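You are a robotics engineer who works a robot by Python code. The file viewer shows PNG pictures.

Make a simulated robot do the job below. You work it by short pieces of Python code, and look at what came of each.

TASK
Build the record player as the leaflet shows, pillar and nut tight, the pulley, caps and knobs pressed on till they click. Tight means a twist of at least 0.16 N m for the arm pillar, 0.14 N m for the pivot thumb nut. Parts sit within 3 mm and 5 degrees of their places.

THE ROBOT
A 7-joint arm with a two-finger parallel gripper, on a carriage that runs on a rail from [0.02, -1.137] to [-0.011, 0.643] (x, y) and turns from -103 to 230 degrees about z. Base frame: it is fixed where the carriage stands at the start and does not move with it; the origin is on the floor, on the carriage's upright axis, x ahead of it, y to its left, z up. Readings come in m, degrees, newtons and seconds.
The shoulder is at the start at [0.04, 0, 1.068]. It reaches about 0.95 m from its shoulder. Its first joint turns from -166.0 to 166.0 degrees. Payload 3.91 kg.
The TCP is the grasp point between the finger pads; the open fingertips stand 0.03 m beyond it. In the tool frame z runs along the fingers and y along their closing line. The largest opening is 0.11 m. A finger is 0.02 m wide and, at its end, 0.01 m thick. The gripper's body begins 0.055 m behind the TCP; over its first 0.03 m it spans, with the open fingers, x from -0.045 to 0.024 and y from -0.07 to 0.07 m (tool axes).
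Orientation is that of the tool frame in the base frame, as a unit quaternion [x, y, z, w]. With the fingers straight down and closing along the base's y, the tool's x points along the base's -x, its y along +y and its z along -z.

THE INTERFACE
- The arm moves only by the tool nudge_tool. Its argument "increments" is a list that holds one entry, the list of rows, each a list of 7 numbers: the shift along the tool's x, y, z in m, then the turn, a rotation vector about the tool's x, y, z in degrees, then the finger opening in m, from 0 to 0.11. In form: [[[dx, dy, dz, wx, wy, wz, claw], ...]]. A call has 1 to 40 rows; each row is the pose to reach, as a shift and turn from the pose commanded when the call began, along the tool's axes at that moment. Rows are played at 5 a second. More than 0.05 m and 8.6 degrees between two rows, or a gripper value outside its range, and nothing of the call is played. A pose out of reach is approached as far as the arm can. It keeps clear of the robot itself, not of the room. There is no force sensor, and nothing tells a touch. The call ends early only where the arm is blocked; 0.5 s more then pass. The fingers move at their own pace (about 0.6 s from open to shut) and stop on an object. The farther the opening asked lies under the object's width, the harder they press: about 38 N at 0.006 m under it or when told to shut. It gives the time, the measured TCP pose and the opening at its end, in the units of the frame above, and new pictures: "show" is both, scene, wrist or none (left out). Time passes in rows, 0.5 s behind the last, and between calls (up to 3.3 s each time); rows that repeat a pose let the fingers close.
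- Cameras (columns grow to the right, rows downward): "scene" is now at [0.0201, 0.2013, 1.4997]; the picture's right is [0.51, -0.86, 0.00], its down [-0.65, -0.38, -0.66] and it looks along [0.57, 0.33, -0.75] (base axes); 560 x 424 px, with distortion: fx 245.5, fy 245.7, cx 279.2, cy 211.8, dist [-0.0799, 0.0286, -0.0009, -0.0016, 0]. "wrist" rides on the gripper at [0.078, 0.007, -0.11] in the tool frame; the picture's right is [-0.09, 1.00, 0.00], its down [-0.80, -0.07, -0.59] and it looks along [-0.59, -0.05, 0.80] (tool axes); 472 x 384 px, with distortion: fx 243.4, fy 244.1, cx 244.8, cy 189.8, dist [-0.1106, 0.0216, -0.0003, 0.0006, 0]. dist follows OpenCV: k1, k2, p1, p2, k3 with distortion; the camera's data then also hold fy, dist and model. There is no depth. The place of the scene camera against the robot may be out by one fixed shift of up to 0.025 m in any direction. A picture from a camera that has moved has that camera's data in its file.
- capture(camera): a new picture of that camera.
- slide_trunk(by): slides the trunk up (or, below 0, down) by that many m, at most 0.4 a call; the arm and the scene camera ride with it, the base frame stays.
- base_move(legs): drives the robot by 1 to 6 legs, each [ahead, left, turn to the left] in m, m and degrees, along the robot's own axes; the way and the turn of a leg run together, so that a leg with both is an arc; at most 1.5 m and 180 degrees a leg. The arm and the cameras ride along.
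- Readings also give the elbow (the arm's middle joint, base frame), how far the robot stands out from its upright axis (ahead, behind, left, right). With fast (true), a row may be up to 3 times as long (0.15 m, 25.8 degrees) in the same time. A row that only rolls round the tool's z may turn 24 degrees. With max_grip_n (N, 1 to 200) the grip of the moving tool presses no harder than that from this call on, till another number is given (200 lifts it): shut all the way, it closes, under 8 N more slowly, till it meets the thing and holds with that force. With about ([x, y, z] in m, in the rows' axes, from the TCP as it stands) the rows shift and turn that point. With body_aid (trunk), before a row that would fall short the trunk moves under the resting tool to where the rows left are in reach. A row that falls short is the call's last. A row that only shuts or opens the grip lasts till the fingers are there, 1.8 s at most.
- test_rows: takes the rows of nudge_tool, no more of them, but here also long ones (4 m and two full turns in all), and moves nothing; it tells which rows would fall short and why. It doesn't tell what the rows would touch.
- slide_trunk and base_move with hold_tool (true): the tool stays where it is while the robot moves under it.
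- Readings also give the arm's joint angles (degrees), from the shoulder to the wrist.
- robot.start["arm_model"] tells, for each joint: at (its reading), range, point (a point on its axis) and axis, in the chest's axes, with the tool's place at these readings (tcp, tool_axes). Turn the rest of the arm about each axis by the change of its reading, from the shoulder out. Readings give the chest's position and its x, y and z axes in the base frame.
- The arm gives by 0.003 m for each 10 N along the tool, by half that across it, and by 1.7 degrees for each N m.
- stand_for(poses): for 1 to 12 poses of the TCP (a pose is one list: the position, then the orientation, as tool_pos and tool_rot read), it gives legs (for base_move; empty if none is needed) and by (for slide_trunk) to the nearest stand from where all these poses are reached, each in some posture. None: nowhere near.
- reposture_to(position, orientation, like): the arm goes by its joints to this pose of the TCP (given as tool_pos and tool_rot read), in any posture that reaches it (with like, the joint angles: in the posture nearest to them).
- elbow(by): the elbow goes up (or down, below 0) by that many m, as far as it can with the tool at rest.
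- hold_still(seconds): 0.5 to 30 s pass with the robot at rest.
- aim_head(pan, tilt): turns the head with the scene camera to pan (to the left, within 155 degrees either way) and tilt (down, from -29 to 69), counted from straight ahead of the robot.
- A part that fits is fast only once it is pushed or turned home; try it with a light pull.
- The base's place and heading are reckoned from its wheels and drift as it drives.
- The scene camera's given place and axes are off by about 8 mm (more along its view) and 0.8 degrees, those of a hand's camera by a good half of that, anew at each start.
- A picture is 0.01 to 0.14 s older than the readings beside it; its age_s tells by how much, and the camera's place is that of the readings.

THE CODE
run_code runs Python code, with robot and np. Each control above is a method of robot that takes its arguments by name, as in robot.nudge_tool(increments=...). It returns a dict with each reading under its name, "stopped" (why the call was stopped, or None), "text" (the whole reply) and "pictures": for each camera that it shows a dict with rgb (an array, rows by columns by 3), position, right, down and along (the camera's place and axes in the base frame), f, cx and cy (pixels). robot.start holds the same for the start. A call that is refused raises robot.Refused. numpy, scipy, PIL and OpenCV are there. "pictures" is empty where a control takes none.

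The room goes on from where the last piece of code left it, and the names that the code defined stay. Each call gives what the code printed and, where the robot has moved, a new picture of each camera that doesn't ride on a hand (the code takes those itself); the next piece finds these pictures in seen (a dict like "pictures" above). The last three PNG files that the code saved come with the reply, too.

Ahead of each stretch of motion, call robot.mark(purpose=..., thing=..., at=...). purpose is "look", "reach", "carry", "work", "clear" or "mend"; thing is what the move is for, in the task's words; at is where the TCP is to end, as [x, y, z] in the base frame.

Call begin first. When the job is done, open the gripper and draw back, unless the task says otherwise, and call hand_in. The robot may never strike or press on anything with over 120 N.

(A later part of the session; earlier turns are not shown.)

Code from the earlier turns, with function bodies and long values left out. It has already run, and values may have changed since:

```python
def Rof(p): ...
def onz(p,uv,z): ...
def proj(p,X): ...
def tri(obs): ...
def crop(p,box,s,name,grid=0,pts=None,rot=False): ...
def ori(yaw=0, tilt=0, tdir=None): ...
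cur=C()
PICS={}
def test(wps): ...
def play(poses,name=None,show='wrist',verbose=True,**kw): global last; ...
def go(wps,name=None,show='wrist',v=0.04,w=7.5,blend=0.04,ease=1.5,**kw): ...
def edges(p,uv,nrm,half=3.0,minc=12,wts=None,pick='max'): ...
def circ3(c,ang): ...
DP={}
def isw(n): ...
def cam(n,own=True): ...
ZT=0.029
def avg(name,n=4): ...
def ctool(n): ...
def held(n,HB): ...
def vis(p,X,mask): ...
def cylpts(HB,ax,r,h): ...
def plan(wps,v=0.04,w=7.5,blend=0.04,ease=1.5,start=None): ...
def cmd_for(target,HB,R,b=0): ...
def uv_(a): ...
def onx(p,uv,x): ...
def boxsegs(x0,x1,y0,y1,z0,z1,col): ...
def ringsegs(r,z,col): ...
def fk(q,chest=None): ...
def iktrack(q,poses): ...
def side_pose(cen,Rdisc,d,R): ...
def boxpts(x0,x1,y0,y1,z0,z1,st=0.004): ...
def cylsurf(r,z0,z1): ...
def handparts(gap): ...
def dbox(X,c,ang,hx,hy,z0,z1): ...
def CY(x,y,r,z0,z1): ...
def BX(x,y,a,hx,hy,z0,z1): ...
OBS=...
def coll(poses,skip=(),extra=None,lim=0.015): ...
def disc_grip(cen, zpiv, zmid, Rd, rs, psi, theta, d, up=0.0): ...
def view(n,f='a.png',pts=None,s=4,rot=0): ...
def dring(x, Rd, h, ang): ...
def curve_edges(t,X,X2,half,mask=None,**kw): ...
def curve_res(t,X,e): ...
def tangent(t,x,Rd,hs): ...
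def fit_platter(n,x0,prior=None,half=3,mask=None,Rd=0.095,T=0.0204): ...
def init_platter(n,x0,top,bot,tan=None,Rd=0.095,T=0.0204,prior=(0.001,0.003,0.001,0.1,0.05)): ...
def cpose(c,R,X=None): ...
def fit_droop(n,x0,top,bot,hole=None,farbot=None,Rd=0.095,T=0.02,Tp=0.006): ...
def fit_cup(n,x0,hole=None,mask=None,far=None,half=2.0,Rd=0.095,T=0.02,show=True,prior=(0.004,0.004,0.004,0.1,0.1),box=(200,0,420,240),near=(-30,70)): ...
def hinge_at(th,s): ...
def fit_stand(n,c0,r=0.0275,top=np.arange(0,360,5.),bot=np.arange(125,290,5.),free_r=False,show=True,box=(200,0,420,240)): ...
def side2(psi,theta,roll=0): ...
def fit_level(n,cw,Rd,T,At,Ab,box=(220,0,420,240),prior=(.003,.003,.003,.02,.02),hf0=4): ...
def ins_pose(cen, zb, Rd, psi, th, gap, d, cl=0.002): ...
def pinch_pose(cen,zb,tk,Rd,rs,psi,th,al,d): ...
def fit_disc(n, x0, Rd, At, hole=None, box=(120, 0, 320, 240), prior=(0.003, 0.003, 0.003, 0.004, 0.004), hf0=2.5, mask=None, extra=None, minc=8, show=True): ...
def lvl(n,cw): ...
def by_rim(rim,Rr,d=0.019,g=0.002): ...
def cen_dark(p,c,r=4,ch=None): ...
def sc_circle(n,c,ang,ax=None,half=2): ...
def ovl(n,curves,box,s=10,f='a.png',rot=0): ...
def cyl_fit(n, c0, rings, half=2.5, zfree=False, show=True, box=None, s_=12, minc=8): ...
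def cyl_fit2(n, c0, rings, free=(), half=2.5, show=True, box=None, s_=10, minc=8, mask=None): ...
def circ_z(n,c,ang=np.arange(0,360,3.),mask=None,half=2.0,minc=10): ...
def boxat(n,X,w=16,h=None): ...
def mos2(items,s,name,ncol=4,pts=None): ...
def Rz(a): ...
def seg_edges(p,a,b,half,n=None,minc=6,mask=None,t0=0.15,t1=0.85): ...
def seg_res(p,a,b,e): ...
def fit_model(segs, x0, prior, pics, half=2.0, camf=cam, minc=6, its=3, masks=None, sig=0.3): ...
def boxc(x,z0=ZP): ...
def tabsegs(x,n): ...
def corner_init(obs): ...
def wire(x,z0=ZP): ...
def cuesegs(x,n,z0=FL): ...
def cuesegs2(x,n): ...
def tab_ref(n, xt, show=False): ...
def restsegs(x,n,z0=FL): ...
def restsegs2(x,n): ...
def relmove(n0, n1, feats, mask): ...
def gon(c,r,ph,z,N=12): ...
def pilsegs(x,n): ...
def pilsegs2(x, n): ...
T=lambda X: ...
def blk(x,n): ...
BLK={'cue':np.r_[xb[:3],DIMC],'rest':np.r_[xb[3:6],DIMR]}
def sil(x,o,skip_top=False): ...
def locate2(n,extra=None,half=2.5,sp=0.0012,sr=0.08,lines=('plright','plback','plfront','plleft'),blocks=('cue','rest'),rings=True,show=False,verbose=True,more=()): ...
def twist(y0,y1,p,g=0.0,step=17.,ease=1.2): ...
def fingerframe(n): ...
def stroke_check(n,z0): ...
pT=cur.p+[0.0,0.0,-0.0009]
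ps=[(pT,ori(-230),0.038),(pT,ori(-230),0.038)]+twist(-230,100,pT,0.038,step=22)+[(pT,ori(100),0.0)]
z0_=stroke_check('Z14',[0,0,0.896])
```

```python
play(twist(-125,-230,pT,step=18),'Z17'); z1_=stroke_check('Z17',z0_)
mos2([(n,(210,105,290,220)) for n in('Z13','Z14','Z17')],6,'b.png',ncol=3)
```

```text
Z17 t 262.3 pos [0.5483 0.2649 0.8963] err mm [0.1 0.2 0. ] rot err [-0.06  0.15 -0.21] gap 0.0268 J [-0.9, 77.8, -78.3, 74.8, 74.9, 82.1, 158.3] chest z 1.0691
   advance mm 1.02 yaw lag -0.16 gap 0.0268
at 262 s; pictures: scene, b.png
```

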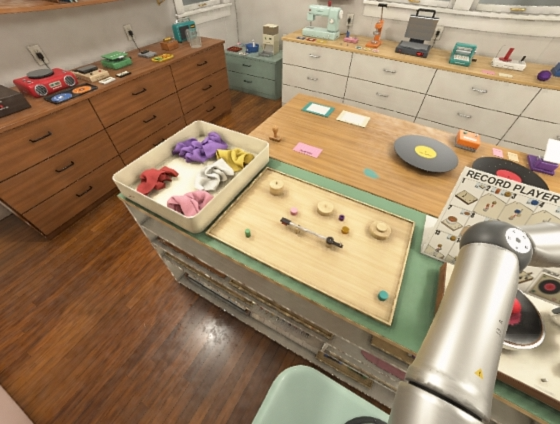

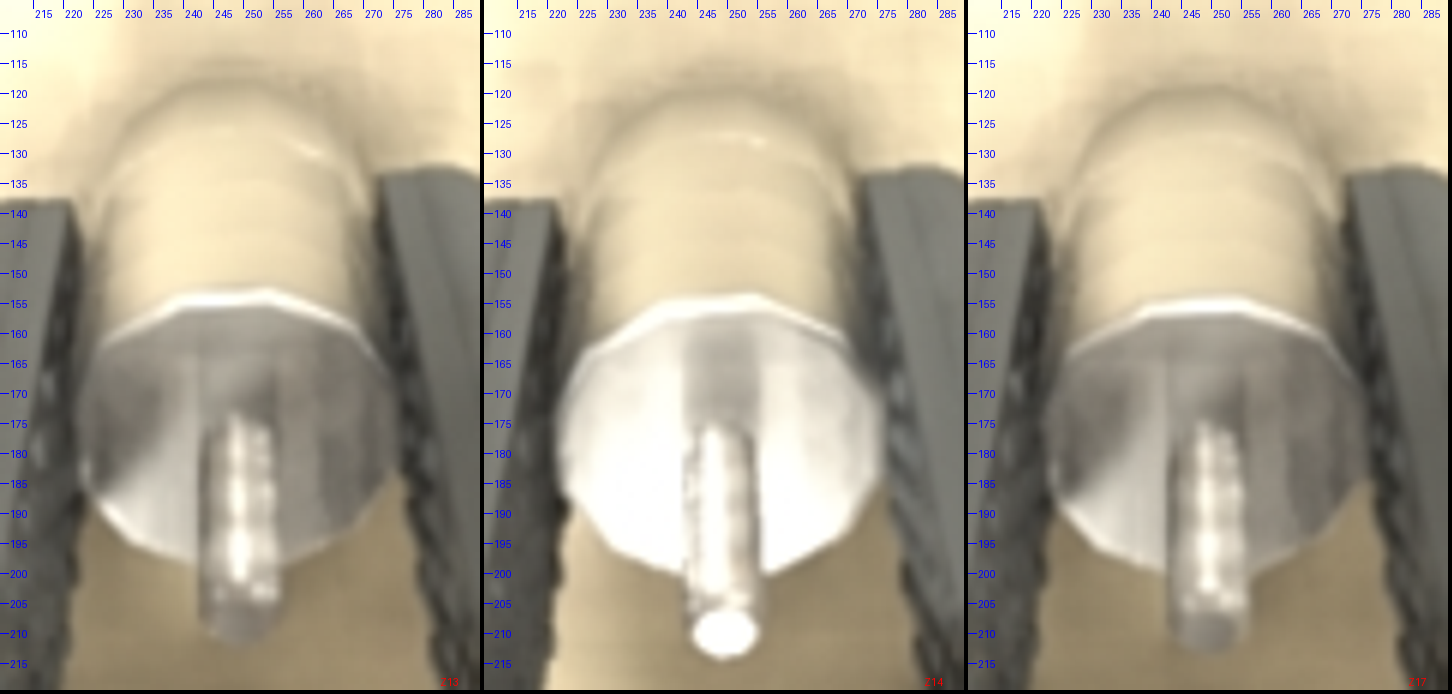

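```python
pT=cur.p+[0.0,0.0,-0.0008]
ps=[(pT,ori(-230),0.038),(pT,ori(-230),0.038)]+twist(-230,10,pT,0.038,step=22)+[(pT,ori(10),0.0)]
play(ps,'Z18'); z0_=stroke_check('Z18',[0,0,0.895])
play(twist(10,-95,pT,step=15),'Z19'); z1_=stroke_check('Z19',z0_)
mos2([(n,(210,105,290,220)) for n in('Z18','Z19')],7,'b.png',ncol=2)
```

```text
Z18 t 266.8 pos [0.5485 0.2652 0.8962] err mm [0.3 0.5 0.7] rot err [0.23 0.02 0.21] gap 0.027 J [6.4, 62.8, -52.9, 74.8, 50.6, 66.7, -73.9] chest z 1.0684
   advance mm -0.6 yaw lag 0.2 gap 0.027
Z19 t 269.0 pos [0.548  0.2646 0.8959] err mm [-0.2 -0.1  0.4] rot err [-0.01 -0.16  0.06] gap 0.027 J [1.6, 70.4, -66.9, 75.0, 64.3, 74.3, 25.7] chest z 1.0684
   advance mm 0.77 yaw lag 0.18 gap 0.027
at 269 s; pictures: scene, b.png
```

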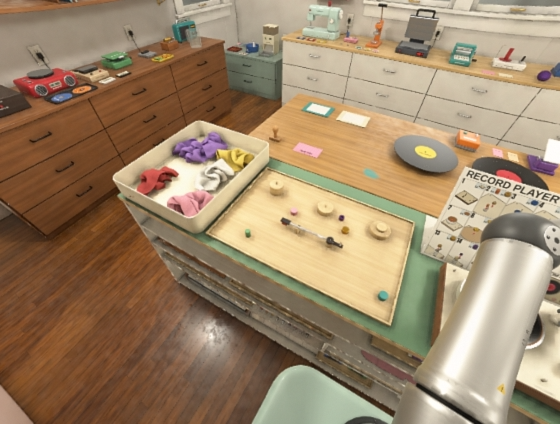

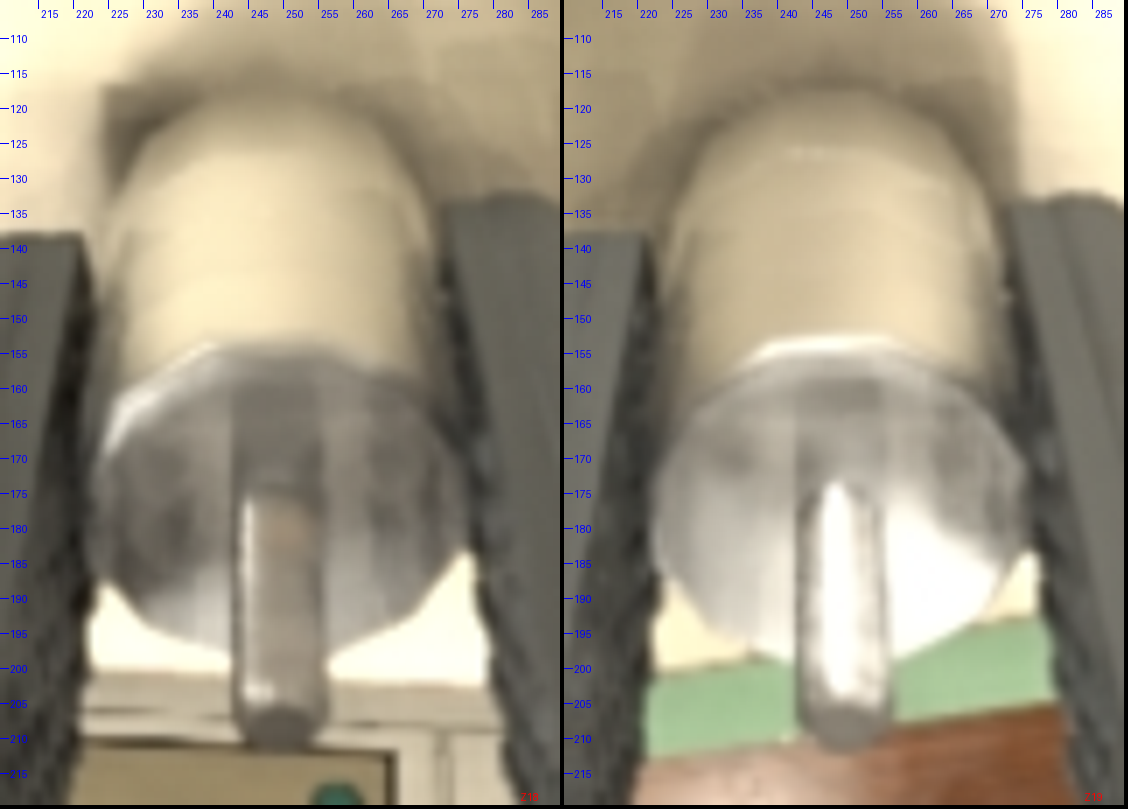

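```python
play(twist(-95,-145,pT,step=12),'Z20'); z1_=stroke_check('Z20',z0_)
mos2([(n,(210,105,290,220)) for n in('Z18','Z19','Z20')],6,'b.png',ncol=3)
```

```text
Z20 t 270.5 pos [0.5491 0.266  0.8949] err mm [ 0.9  1.3 -0.6] rot err [-0.14  0.07  0.89] gap 0.027 J [0.2, 73.7, -72.0, 74.7, 68.9, 77.7, 73.7] chest z 1.0683
   advance mm 0.27 yaw lag 0.99 gap 0.027
at 270 s; pictures: scene, b.png
```

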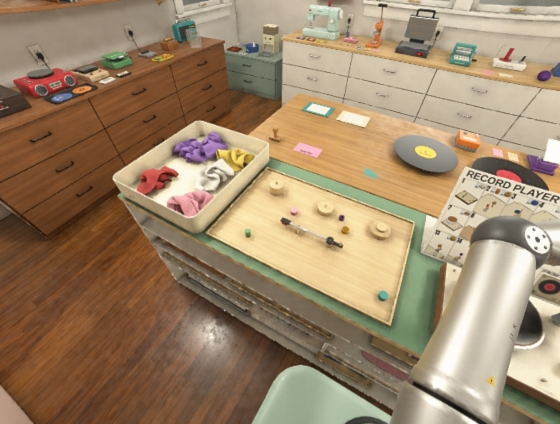

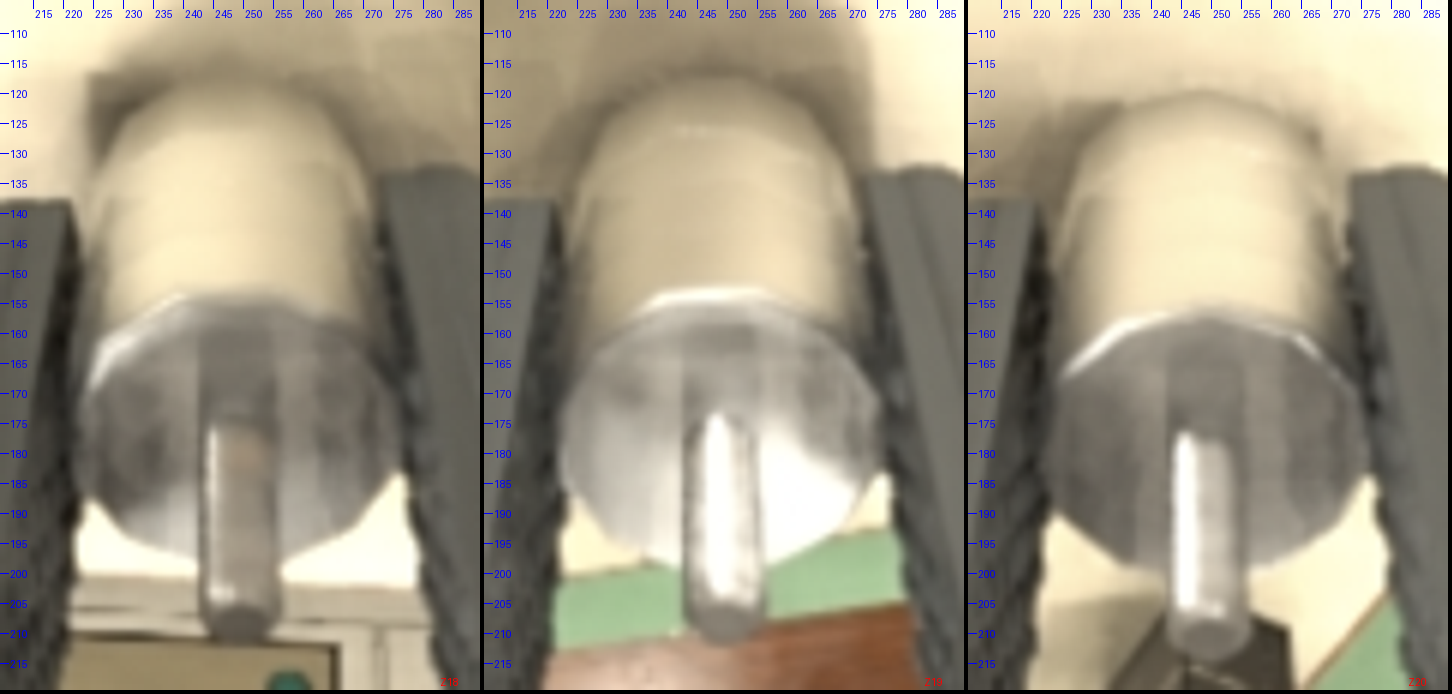

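```python
PV=np.array([0.4955,0.8917,0.834]); vis_=[]
for n in PICS:
    if not isw(n): continue
    p=cam(n); c=(PV-p['position'])@Rof(p); uv=proj(p,PV)
    if c[2]>0.03 and abs(c[0]/c[2])<1.1 and abs(c[1]/c[2])<0.9 and 10<uv[0]<462 and 5<uv[1]<235: vis_.append((n,round(c[2],3),uv.round().tolist(),n in DP))
print(vis_); mos2([(v[0],boxat(v[0],PV+[0,-0.012,0],52)) for v in sorted(vis_,key=lambda v:v[1])[:6]],5,'b.png',ncol=3)
PILXY=ctool('Z20')[0][:2]; print([ (n,ctool(n)[0].round(4)) for n in('Z9','Z10','Z14','Z17','Z18','Z19','Z20')])
```

```text
[('W1', np.float64(0.318), [393.0, 102.0], True), ('G1', np.float64(0.201), [345.0, 181.0], True), ('G2', np.float64(0.153), [376.0, 232.0], True), ('G3', np.float64(0.153), [374.0, 231.0], True), ('Y1', np.float64(0.224), [22.0, 222.0], False), ('Z1', np.float64(0.167), [135.0, 130.0], False), ('Z2', np.float64(0.131), [106.0, 163.0], False)]
[('Z9', array([0.5483, 0.265 , 0.897 ])), ('Z10', array([0.5482, 0.2651, 0.896 ])), ('Z14', array([0.5483, 0.2644, 0.8962])), ('Z17', array([0.5486, 0.2645, 0.8952])), ('Z18', array([0.5479, 0.2653, 0.8956])), ('Z19', array([0.5482, 0.265 , 0.8948])), ('Z20', array([0.5491, 0.2659, 0.8953]))]
at 270 s; pictures: b.png
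```

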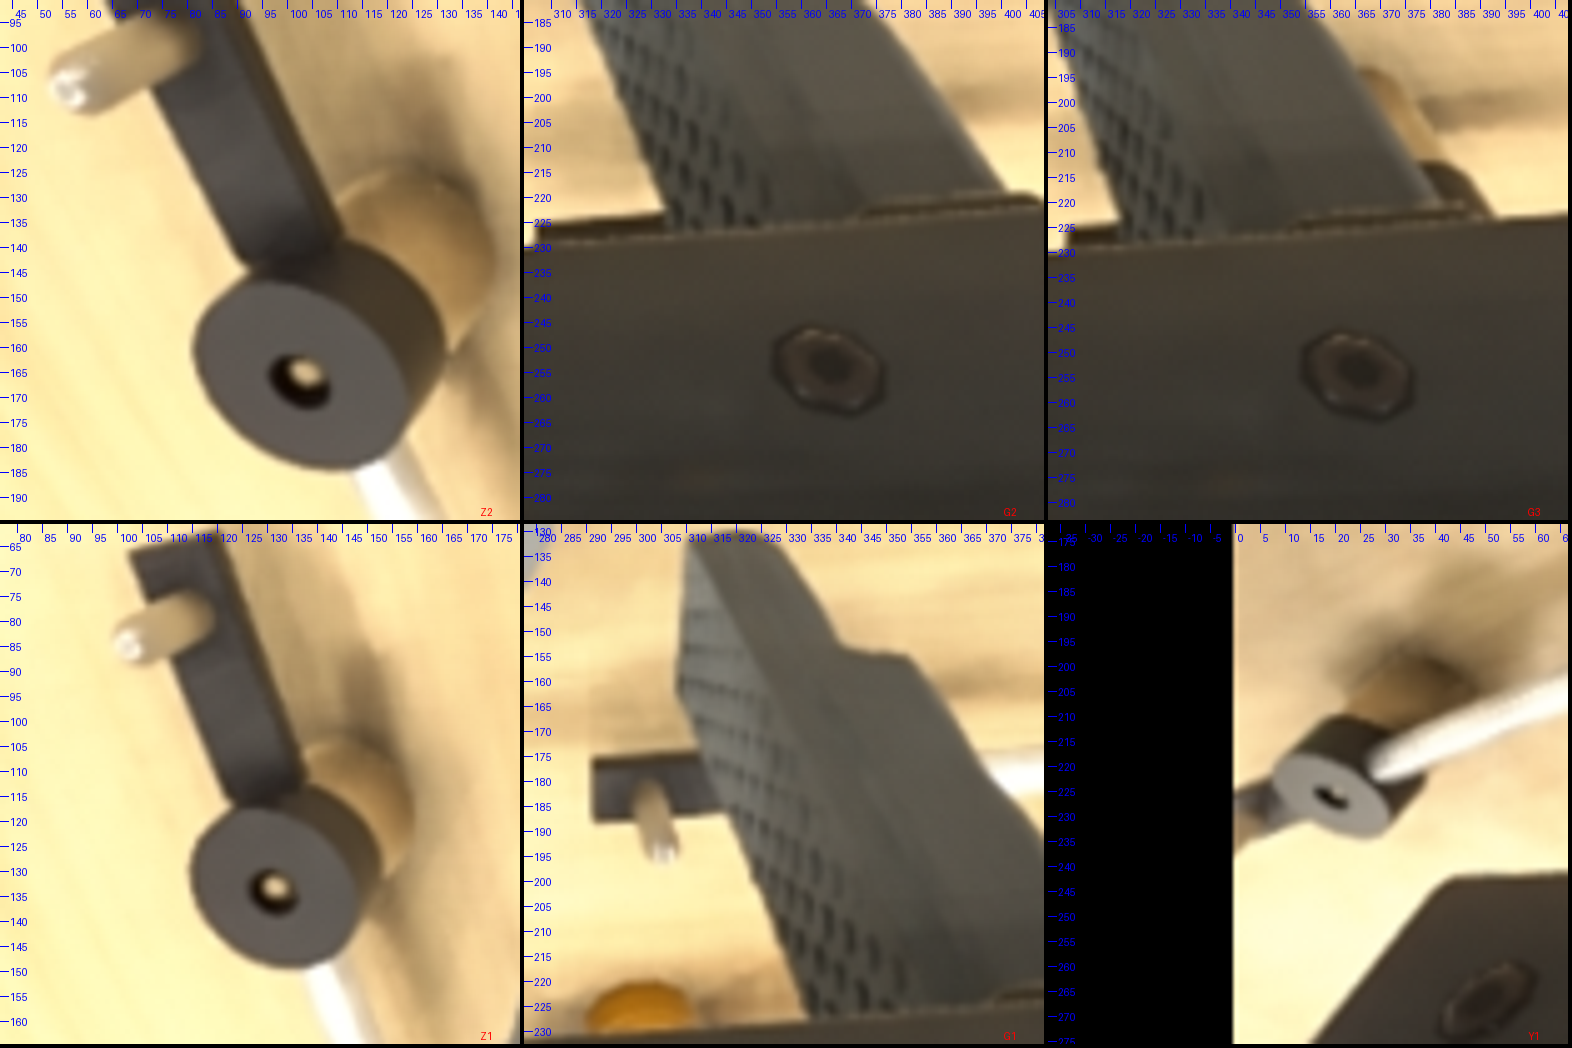

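```python
print('hole',tri([(cam('Z2'),(102,167)),(cam('Z1'),(131.2,134.2)),(cam('Y1'),(19.3,225.8))]))
print('tail stud tip',tri([(cam('Z2'),(55.5,108)),(cam('Z1'),(102,85)),(cam('G1'),(303,194.5))]),'foot',tri([(cam('Z2'),(76,98)),(cam('Z1'),(114.5,78.8)),(cam('G1'),(300.5,184))]))
for n in('Z1','Z2'):
    x=cyl_fit2(n,[0.4955,0.8917,0.826,0.012,0.012],[(1,1,np.arange(-30,150,6.)),(1,1,np.arange(190,255,6.)),(1,-0.0033,np.arange(0,360,20.)),(0,1,np.arange(160,235,5.))],free='hr' if n=='Z1' else 'hr',half=3.5)
```

```text
hole (array([0.496 , 0.8919, 0.8392]), [array([-1.5,  1.5]), array([ 0.9, -1.1]), array([ 0.2, -0.2])])
tail stud tip (array([0.5071, 0.8578, 0.8343]), [array([0.7, 0. ]), array([-1.1, -1.2]), array([ 0.9, -0.1])]) foot (array([0.5037, 0.8573, 0.8221]), [array([-0.9,  0.6]), array([-0.8, -0.8]), array([ 0.5, -0.9])])
Z1 fit [0.4978 0.8932 0.826  0.0117 0.012 ] n [30, 11, 13, 15] cost 13.8 res [0.01, -0.04, 0.44, 0.04]
Z2 fit [0.4954 0.8918 0.826  0.0118 0.012 ] n [30, 11, 18, 15] cost 11.1 res [-0.01, -0.04, -0.01, 0.01]
at 270 s; pictures: a.png
```

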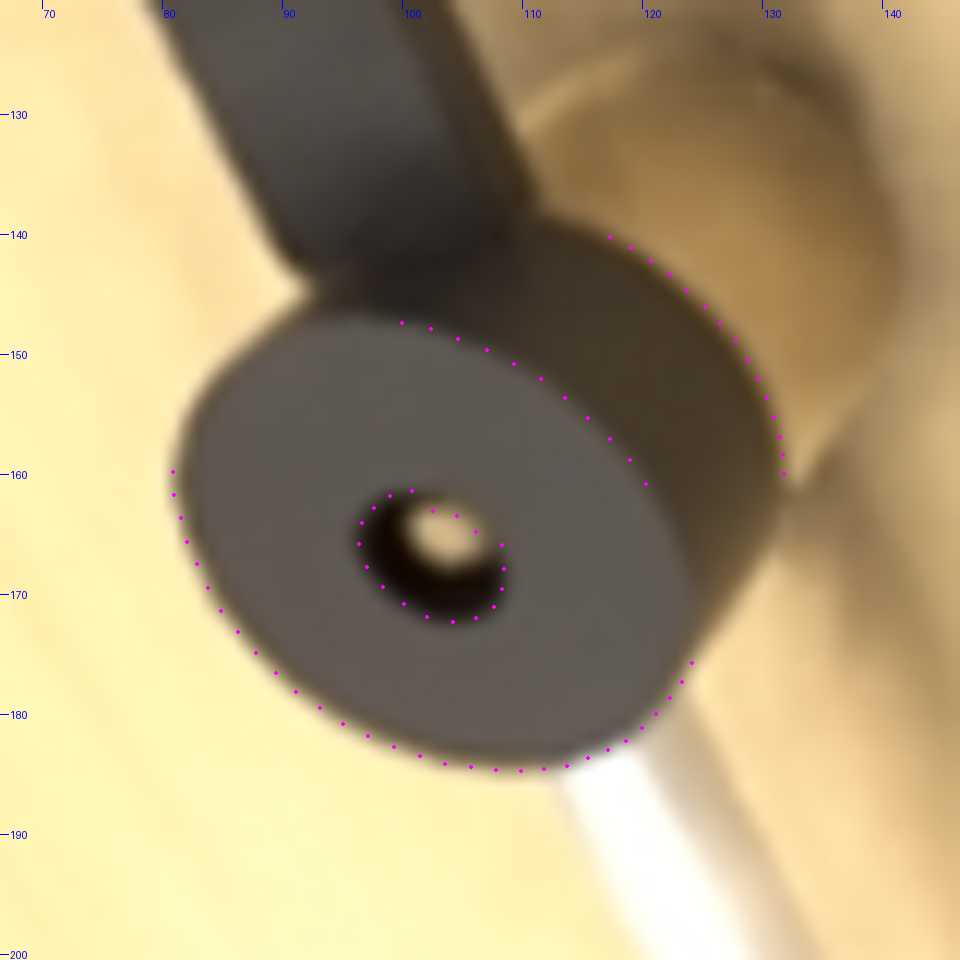

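```python
STUD=np.array([0.5483,0.2649]); OBS['pillar']=CY(*STUD,0.014,0.84,0.896); OBS['pstud']=CY(*STUD,0.003,0.84,0.919); del OBS['stud']
PV=np.array([0.4958,0.892]); Ra=ori(-90); pc=np.r_[PV,0.856+ZT]; p0_=cur.p.copy()
robot.mark(purpose='clear',thing='arm pillar',at=list(p0_+[0,0,0.07]))
ps=[(p0_,cur.R,0.042),(p0_,cur.R,0.042)]
wps=[(p0_+[0,0.001,0.075],ori(-140),0.042,0.03),((0.535,0.38,0.995),ori(-130),0.042),((0.51,0.66,0.985),ori(-108),0.042),(pc+[0,-0.03,0.055],Ra,0.042),(pc,Ra,0.042,0.02)]
ps+=plan(wps,v=0.047,w=8,blend=0.025,start=ps[-1]); cl=coll(ps[5:],skip=('table',),lim=0.025); print(len(ps),cl); test(wps); Q_=iktrack(last['joint angles'],ps); print(Q_[::5].round(0),Q_[-1].round(0),[fk(q)[2][3].round(2) for q in Q_[::5]])
assert min(cl.values())>8
robot.mark(purpose='reach',thing='tonearm',at=list(pc))
play(ps,'AA1'); avg('AA1'); view('AA1','a.png',s=3)
```

```text
22 {'fing-pivot': 18.5, 'fing-tube': 24.1}
every row is in reach
[[  0.  74. -72.  75.  69.  78.  74.]
 [ -7.  66. -76.  80.  63.  82.  68.]
 [-41.  58. -82. 104.  60.  76.  61.]
 [-68.  59. -80. 107.  62.  73.  67.]
 [-75.  66. -72. 100.  68.  69.  73.]] [-75.  67. -71.  99.  69.  69.  73.] [array([0.4 , 0.59, 1.16]), array([0.38, 0.63, 1.22]), array([0.3 , 0.81, 1.26]), array([0.19, 0.92, 1.26]), array([0.16, 0.96, 1.21])]
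AA1 t 275.5 pos [0.4947 0.8941 0.8845] err mm [-1.1  2.1 -0.5] rot err [-0.08 -0.24  0.08] gap 0.042 J [-74.9, 67.0, -71.3, 99.3, 68.8, 69.0, 73.0] chest z 1.0682
at 275 s; pictures: scene, a.png
```

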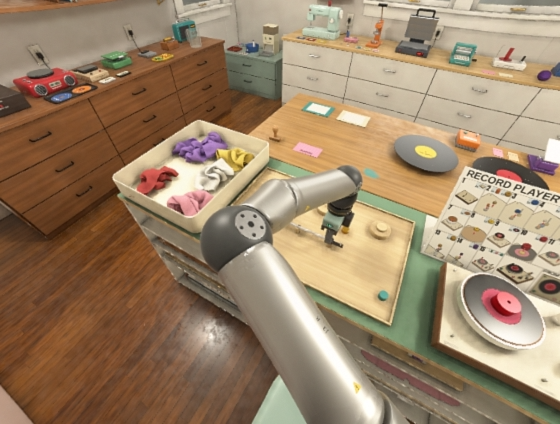

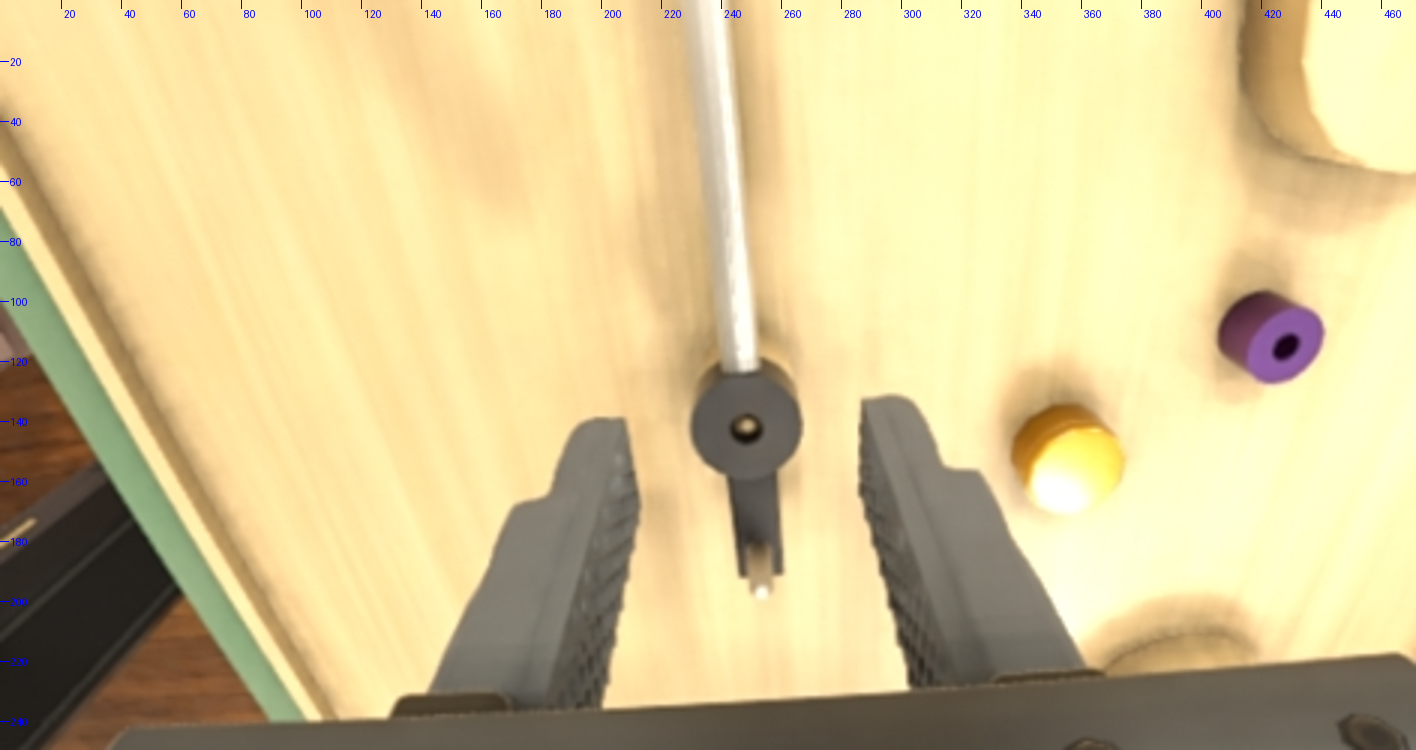

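```python
ring_pv=[(1,1,np.r_[np.arange(-70,65,6.),np.arange(115,250,6.)]),(1,-0.0033,np.arange(-170,-10,15.))]
xv=cyl_fit2('AA1',[*PV,0.826,0.0118,0.012],ring_pv,free='',half=4,show=False)
def tube_dir(n,c,az,z,r=0.0035,s0=0.018,s1=0.075,half=2.5):
    p=cam(n); out=[]
    for it in range(2):
        S_=np.arange(s0,s1,0.002); u_=uv_(az); l_=np.array([-u_[1],u_[0],0]); X=np.r_[c[:2],z]+S_[:,None]*u_; uv,ok=vis(p,X,None); X=X[ok]; uv=uv[ok]
        tg=proj(p,X+1e-4*u_)-uv; nn=np.c_[tg[:,1],-tg[:,0]]; nn/=np.linalg.norm(nn,axis=1)[:,None]; w=np.abs(((proj(p,X+r*l_)-uv)*nn).sum(1))[:,None]
        a,i1=edges(p,uv+nn*w,nn,half,minc=6); b,i2=edges(p,uv-nn*w,-nn,half,minc=6); k,j1,j2=np.intersect1d(i1,i2,return_indices=True)
        A_,B_=onz(p,a[j1],z),onz(p,b[j2],z); M=(A_+B_)/2; wd=np.linalg.norm(A_-B_,axis=1); g=np.abs(wd-np.median(wd))<0.0005
        ss=(M[g]-np.r_[c[:2],z])@u_; ll=(M[g]-np.r_[c[:2],z])@l_; az=az+np.degrees((ss*ll).sum()/(ss*ss).sum()); r=np.median(wd)/2; half=1.6
    print(n,'tube az',round(az,2),'dia',round(2e3*r,2),'n',g.sum(),'free line',np.round(np.polyfit(ss,ll,1)*[57.3,1e3],2)); return az
az0=tube_dir('AA1',xv,91,0.8335)
p=cam('AA1'); print('tail end',onz(p,np.array([[246,191.5],[260.5,190.5]]),0.833),'stud tip',onz(p,np.array([253.5,196.5]),0.848))
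tt,R=ctool('AA1'); Ra=ori(az0-180); pg=cur.p+(np.r_[xv[:2],0.8275]-(tt+R.apply([0,0,ZT]))); print(pg)
assert abs(az0-91)<3
robot.mark(purpose='reach',thing='tonearm',at=list(pg))
play(plan([(pg,Ra,0.042)],v=0.01)+[(pg,Ra,0.0)],'AA2'); avg('AA2')
xv2=cyl_fit2('AA2',xv,[(1,1,np.r_[np.arange(-65,-25,5.),np.arange(25,65,5.),np.arange(115,155,5.),np.arange(205,245,5.)]),(1,-0.0033,np.arange(-170,-10,15.))],free='',half=4); az2=tube_dir('AA2',xv2,az0,0.8335)
```

```text
AA1 fit [0.4953 0.8906 0.826  0.0118 0.012 ] n [43, 11] cost 9.4 res [-0.04, -0.23]
AA1 tube az 91.1 dia 6.96 n 25 free line [-0.12  0.13]
tail end [[0.4905 0.8482 0.833 ]
 [0.5015 0.8482 0.833 ]] stud tip [0.4961 0.8548 0.848 ]
[0.4959 0.8891 0.8579]
AA2 t 277.4 pos [0.4961 0.8919 0.8577] err mm [ 0.2  2.8 -0.2] rot err [ 0.   -0.16  0.03] gap 0.023 J [-73.7, 68.5, -68.6, 99.5, 70.6, 66.5, 70.9] chest z 1.0682
AA2 fit [0.4954 0.8904 0.826  0.0118 0.012 ] n [15, 6] cost 12.9 res [-0.02, 0.25]
AA2 tube az 90.46 dia 6.89 n 25 free line [ 0.55 -0.5 ]
at 277 s; pictures: scene, a.png
```

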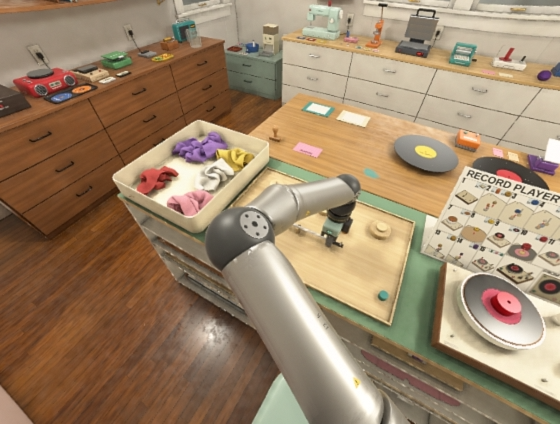

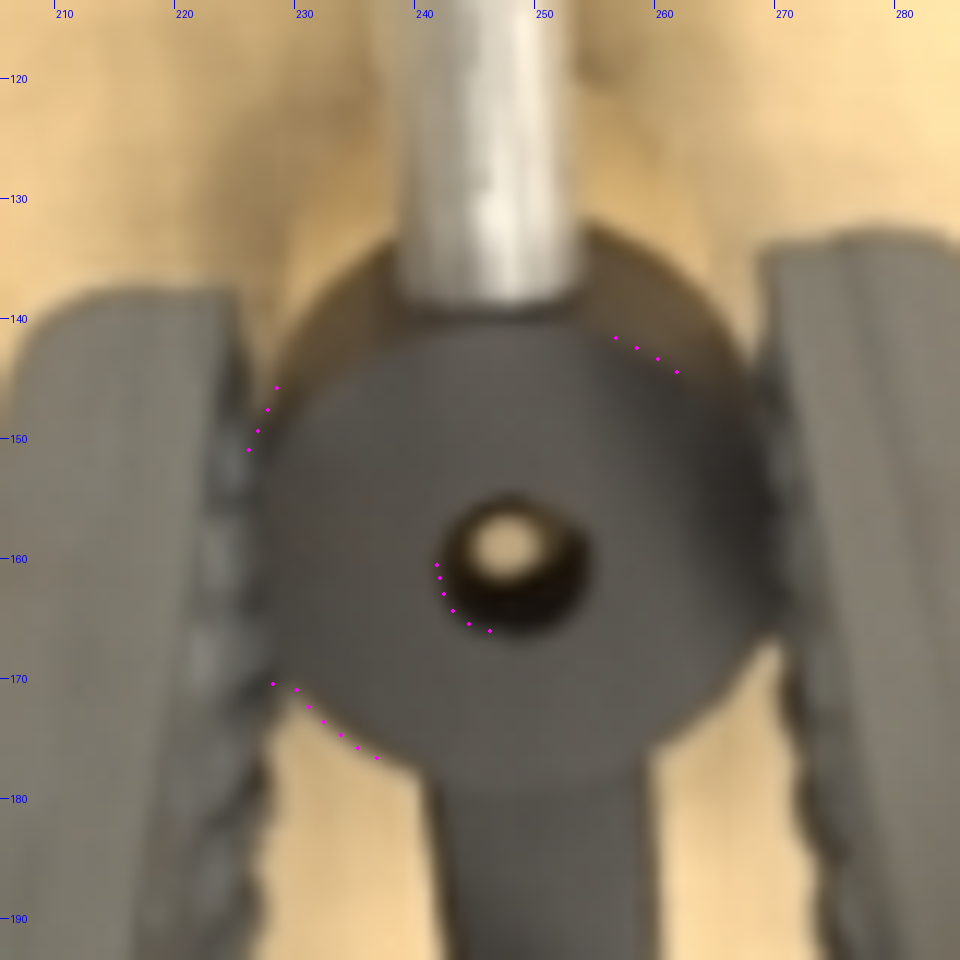

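```python
def ring_fit(n,ztop,yaw,show=True):
    p=cam(n); c=onz(p,np.array([248.3,160.7]),ztop); A=lambda *r:np.concatenate([np.arange(a,b,5.) for a,b in r])+yaw
    return cyl_fit2(n,[c[0],c[1],ztop-0.0118,0.0118,0.012],[(1,1,A((-65,-28),(28,65))),(1,-0.0033,A((-100,100))),(0,1,A((115,158),(202,245)))],free='',half=2,show=show)
xv2=ring_fit('AA2',0.8378,-89,False); az2=tube_dir('AA2',xv2,az0,0.8335)
tt,R=ctool('AA2'); HB=R.inv().apply(xv2[:3]-tt); TD=R.inv().apply(uv_(az2)); AXa=R.inv().apply([0,0,1.]); print(HB*1e3,TD,AXa)
robot.mark(purpose='carry',thing='tonearm',at=list(cur.p+[0,0,0.035]))
go([(cur.p+[0,0,0.012],Ra,0.0,0.005),(cur.p+[0,0,0.035],Ra,0.0,0.012)],'AA3',blend=0.003); avg('AA3')
h3=held('AA3',HB); xv3=ring_fit('AA3',h3[2]+0.0118,-89,False); az3=tube_dir('AA3',xv3,az0,h3[2]+0.0075); print(h3)
mos2([(n,(205,0,295,230)) for n in('AA2','AA3')],5,'a.png',ncol=2)
```

```text
AA2 fit [0.4964 0.8895 0.826  0.0118 0.012 ] n [16, 40, 18] cost 19.6 res [-0.06, -0.13, -0.39]
AA2 tube az 91.53 dia 6.89 n 22 free line [ 0.07 -0.02]
[-1.227  -0.0572 31.0311] [ 1.     -0.006  -0.0007] [-0.0007  0.0035 -1.    ]
AA3 t 279.1 pos [0.4957 0.8899 0.8936] err mm [-0.2  0.8  0.7] rot err [-0.16 -0.16  0.03] gap 0.023 J [-74.8, 66.1, -71.7, 99.5, 67.8, 69.3, 71.9] chest z 1.0687
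AA3 fit [0.4958 0.8884 0.8617 0.0118 0.012 ] n [16, 40, 18] cost 17.6 res [-0.01, -0.11, -0.32]
AA3 tube az 91.68 dia 6.9 n 28 free line [-0.49  0.43]
[0.4957 0.8884 0.8617]
at 279 s; pictures: scene, a.png
```

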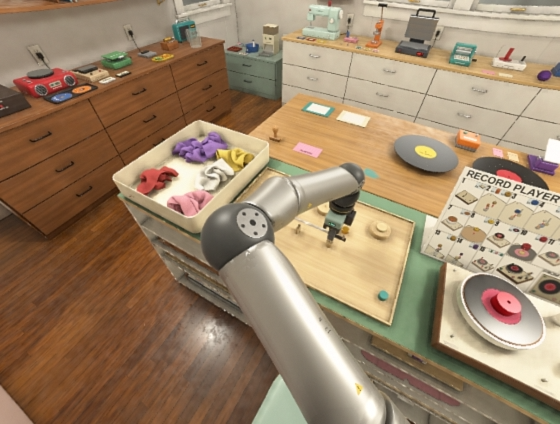

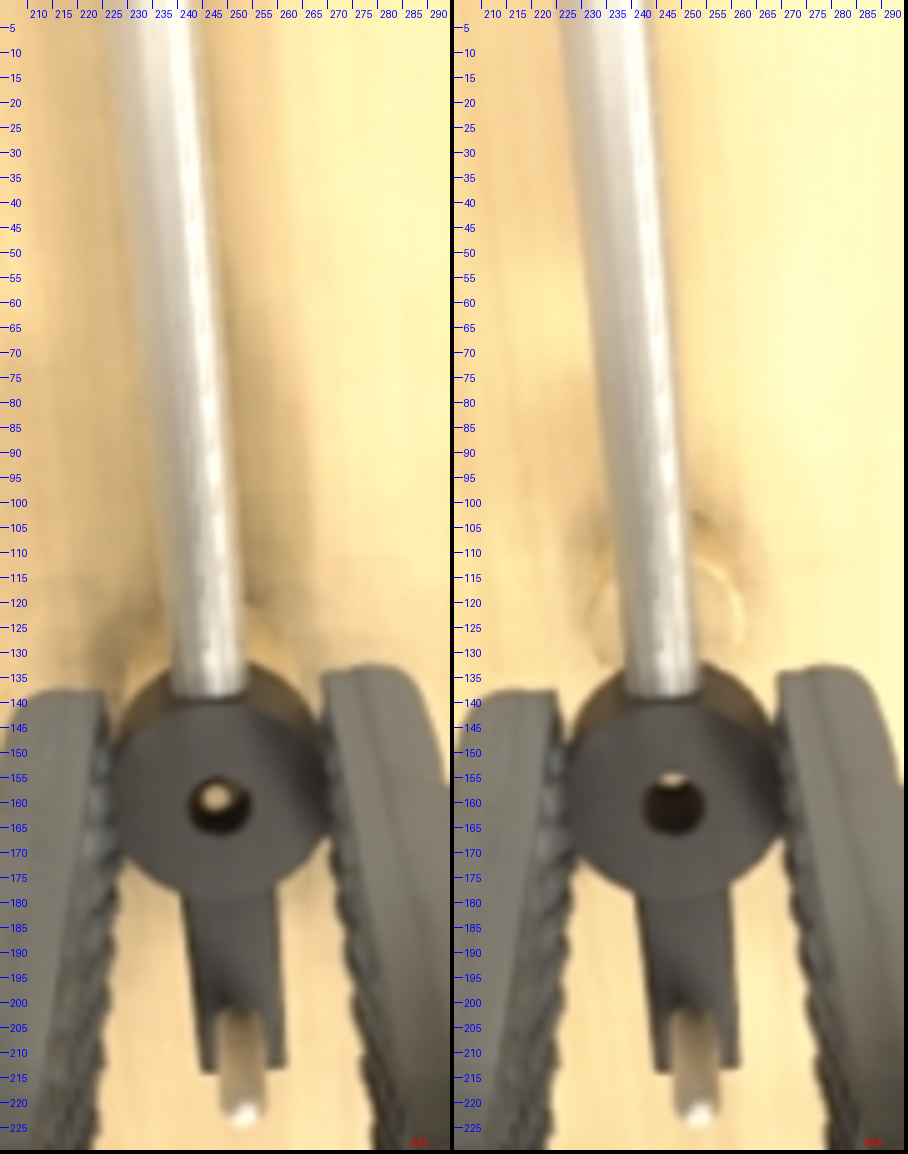

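```python
HB=np.array([-0.0003,-0.00006,0.0297]); RESTXY=BLK['rest'][:2]
azT=np.degrees(np.arctan2(*(RESTXY-STUD)[::-1]))%360; print('tube azimuth wanted',azT)
dyaw=(az3-180)-np.degrees(np.arctan2(*(-ctool('AA3')[1].apply([1,0,0]))[1::-1])); print('tube vs tool',dyaw)
YT=azT-180-0.45; Rp=ori(YT); ZPT=0.8955; pS=cmd_for(np.r_[STUD,ZPT+0.023+0.010],HB,Rp)+[-0.0003,-0.0005,0.001]
TA=np.array([[s_,0,HB[2]-0.007+dz] for s_ in np.arange(-0.045,0.185,0.005) for dz in(-0.004,0.004)]+[[s_,y_,HB[2]+0.004] for s_ in(0.15,0.165,0.182) for y_ in(-0.009,0.009)])
wps=[(cur.p+[0,-0.02,0.055],ori(-86),0.0,0.03),((0.515,0.66,1.0),ori(-52),0.0),((0.545,0.34,1.0),ori(-4),0.0),(pS+[0,0.003,0.022],Rp,0.0,0.035),(pS,Rp,0.0,0.012)]
ps=plan(wps,v=0.045,w=7,blend=0.035); cl=coll(ps,skip=('tube','head','fork','pivot','tail','tstud','table'),extra=TA,lim=0.03); print(len(ps),cl); test(wps); print(iktrack(last['joint angles'],ps)[-1].round(0))
assert min(cl.values())>8
robot.mark(purpose='carry',thing='tonearm',at=list(pS))
play(ps,'AA4'); avg('AA4'); HX=[cylpts(HB,np.array([0,0,-1.]),0.012,0.012),np.array([[s_,y_,HB[2]-0.007] for s_ in(-0.045,0.09) for y_ in(-0.005,0.005)])]
locate2('AA4',HX,show=True); hb=held('AA4',HB); print(hb,(hb[:2]-STUD)*1e3)
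p=cam('AA4'); crop(p,(210,85,290,185),10,'b.png',grid=10,pts=np.vstack([proj(p,circ3([*STUD,ZPT-0.001,0.0137],np.arange(0,360,15.))),proj(p,circ3([*STUD,ZPT,0.0025],np.arange(0,360,45.))),proj(p,circ3([*STUD,ZPT+0.023,0.0025],np.arange(0,360,45.)))]))
```

```text
tube azimuth wanted 181.7549414073184
tube vs tool 0.4862550521335294
20 {'fing-pstud': 11.2, 'held-pstud': 13.5, 'held-rest': 29.5}
every row is in reach
[  6.  58. -54.  73.  46.  72. -63.]
AA4 t 283.3 pos [0.5476 0.2655 0.9599] err mm [-0.1  1.   0.7] rot err [-0.11 -0.12 -0.16] gap 0.023 J [6.0, 57.5, -54.5, 73.3, 46.3, 71.5, -62.6] chest z 1.0687
locate AA4 [0.78 0.81 0.53] [-0.    0.01 -0.  ] sd [0.15 0.15 0.24] {'plright': -0.0, 'plback': -0.0, 'cue1': 0.3, 'cue3': 0.2, 'cue4': -0.1, 'cue5': -0.1, 'plat': 0.0} track [-0.22  0.98 -0.77]
[0.5478 0.2653 0.9287] [-0.5355  0.413 ]
at 283 s; pictures: scene, a.png, b.png
```

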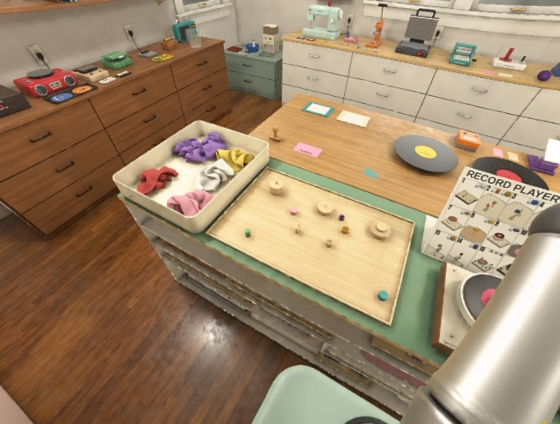

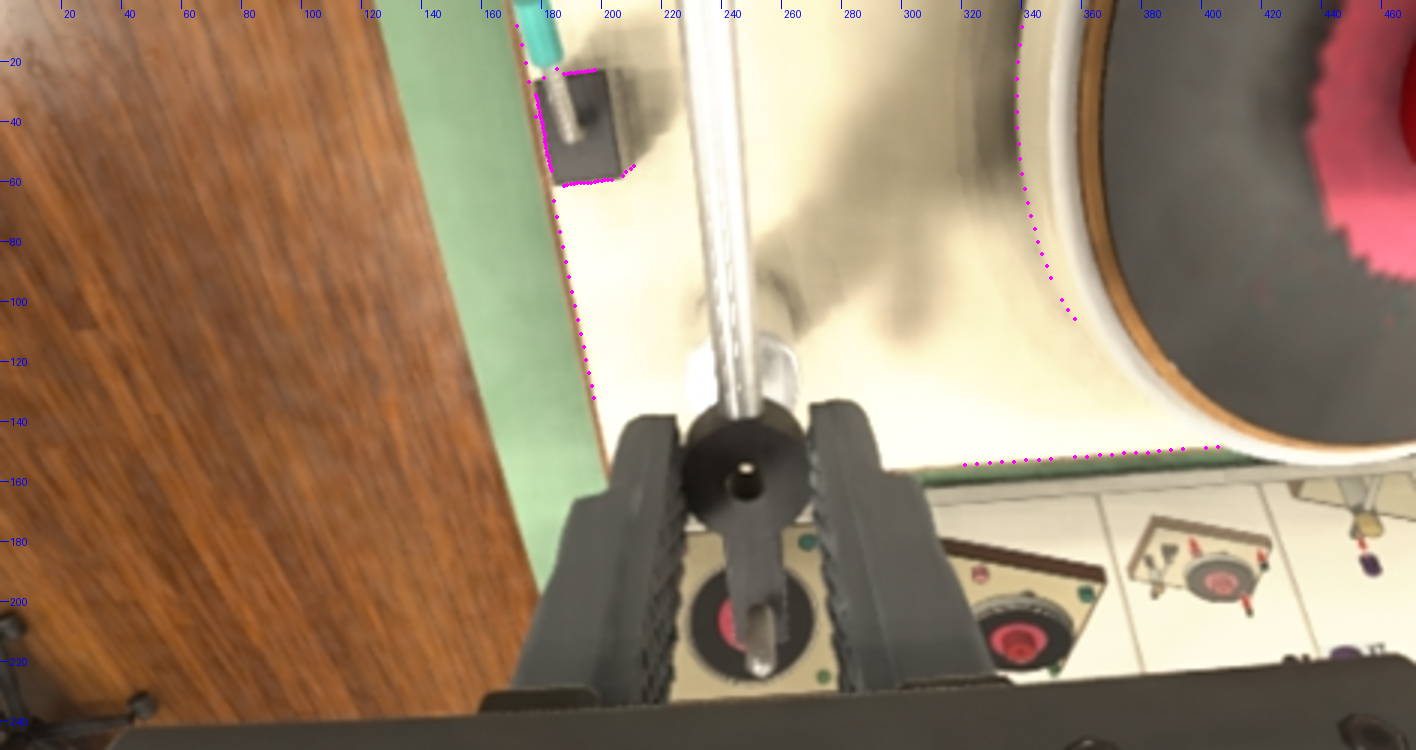

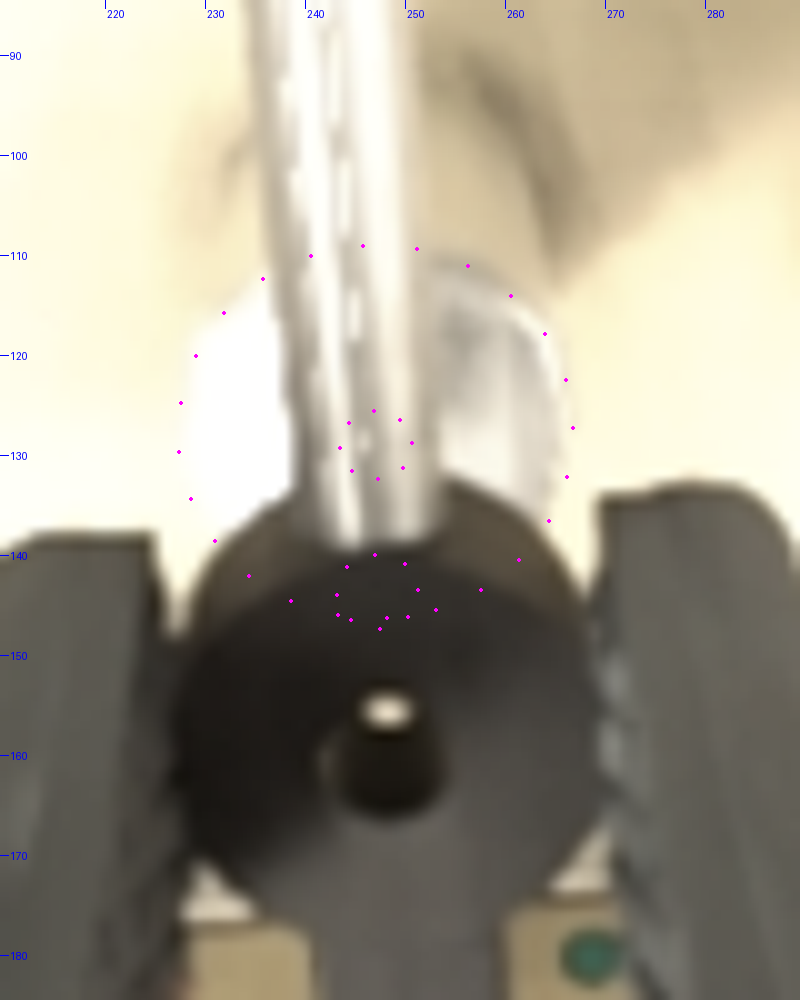

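```python
az4=tube_dir('AA4',hb,181.7,hb[2]+0.0075); Rp=Rz(181.75-az4)*cur.R; print('yaw change',181.75-az4)
pa_=cur.p.copy(); d_=np.array([0.0005,-0.0004,0])
robot.mark(purpose='carry',thing='tonearm',at=list(pa_+d_+[0,0,ZPT-hb[2]]))
go([(pa_+d_+[0,0,-0.005],Rp,0.0,0.005),(pa_+d_+[0,0,0.9115-hb[2]],Rp,0.0,0.003)],'AA5',blend=0.002); avg('AA5')
locate2('AA5',HX); hb=held('AA5',HB); print(hb,(hb[:2]-STUD)*1e3); az5=tube_dir('AA5',hb,181.7,hb[2]+0.0075)
mos2([(n,(205,0,295,230)) for n in('AA4','AA5')],5,'a.png',ncol=2)
```

```text
AA4 tube az 181.58 dia 6.76 n 18 free line [-0.5   0.42]
yaw change 0.16578224959727095
AA5 t 285.2 pos [0.5489 0.2657 0.941 ] err mm [ 0.7  1.6 -1. ] rot err [-0.11 -0.12  0.13] gap 0.023 J [6.3, 58.5, -53.3, 73.9, 46.8, 69.6, -63.4] chest z 1.0687
locate AA5 [-0.43  0.51  0.19] [-0.25 -0.   -0.1 ] sd [0.12 0.29 0.23] {'plright': 0.1, 'plback': -0.0, 'cue0': -0.2, 'cue1': 0.2, 'cue3': 0.1, 'cue4': 0.1, 'cue5': -0.1, 'plat': 0.1} track [-0.29  2.   -1.46]
[0.5483 0.2658 0.9108] [-0.0363  0.8815]
AA5 tube az 182.03 dia 6.72 n 17 free line [-0.52  0.6 ]
at 285 s; pictures: scene, a.png
```

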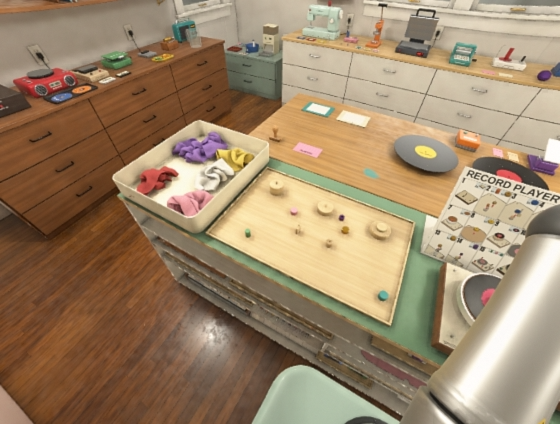

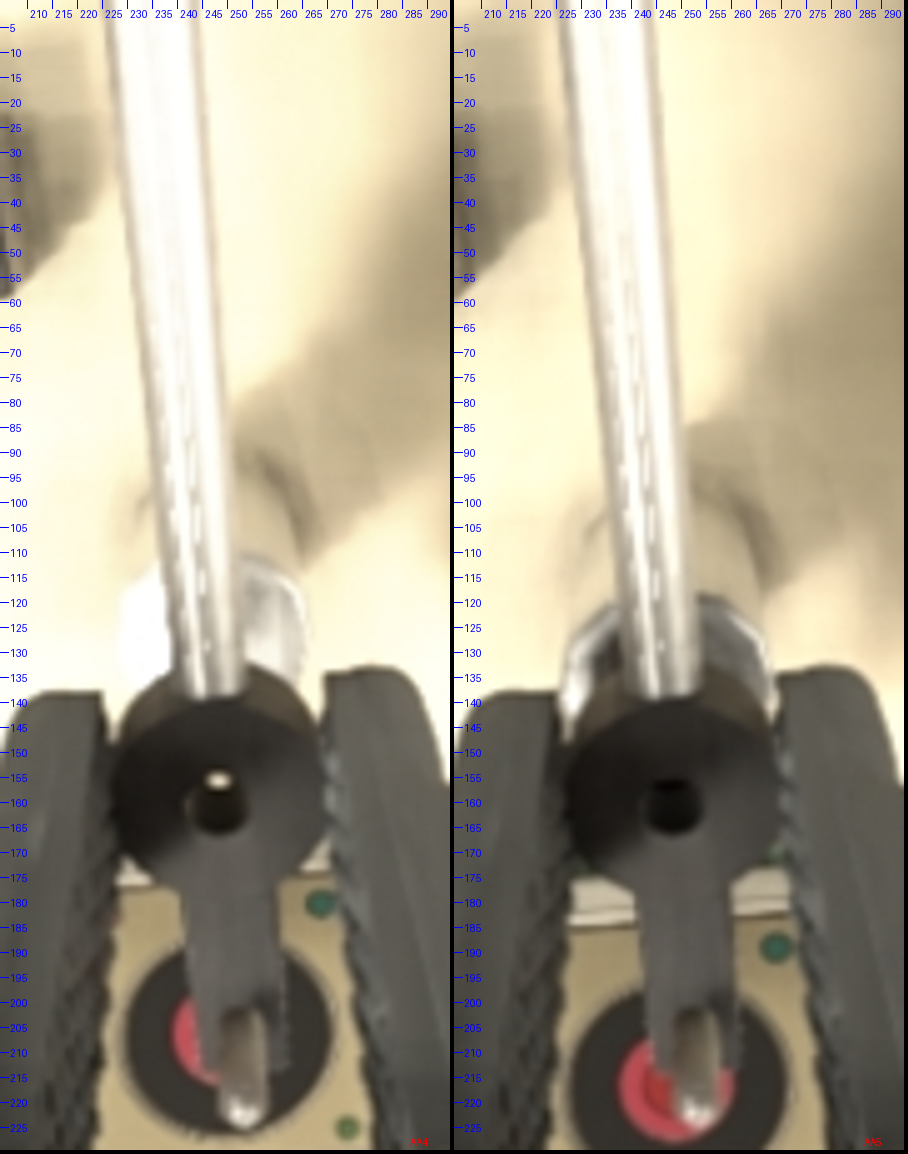

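```python
pn=cur.p+[0,-0.0005,0.8945-hb[2]]
go([(pn,Rp,0.0)],'AA6',v=0.004); avg('AA6'); locate2('AA6',HX); hb=held('AA6',HB); print(hb,(hb[:2]-STUD)*1e3)
mos2([(n,(205,0,295,230)) for n in('AA5','AA6')],5,'a.png',ncol=2)
```

```text
AA6 t 286.6 pos [0.5491 0.2654 0.9262] err mm [0.9 1.8 0.5] rot err [-0.11 -0.12  0.13] gap 0.023 J [6.7, 59.5, -52.4, 74.2, 47.3, 68.1, -63.7] chest z 1.0687
locate AA6 [-0.27  1.46  0.01] [-0.65 -0.03 -0.39] sd [0.12 0.24 0.24] {'plright': 0.1, 'plback': 0.1, 'cue0': -0.0, 'cue1': -0.0, 'cue3': 0.1, 'cue4': 0.3, 'cue5': -0.2, 'plat': 0.0} track [-0.08  2.21 -0.32]
[0.5485 0.2653 0.8956] [0.1876 0.3522]
at 287 s; pictures: scene, a.png
```

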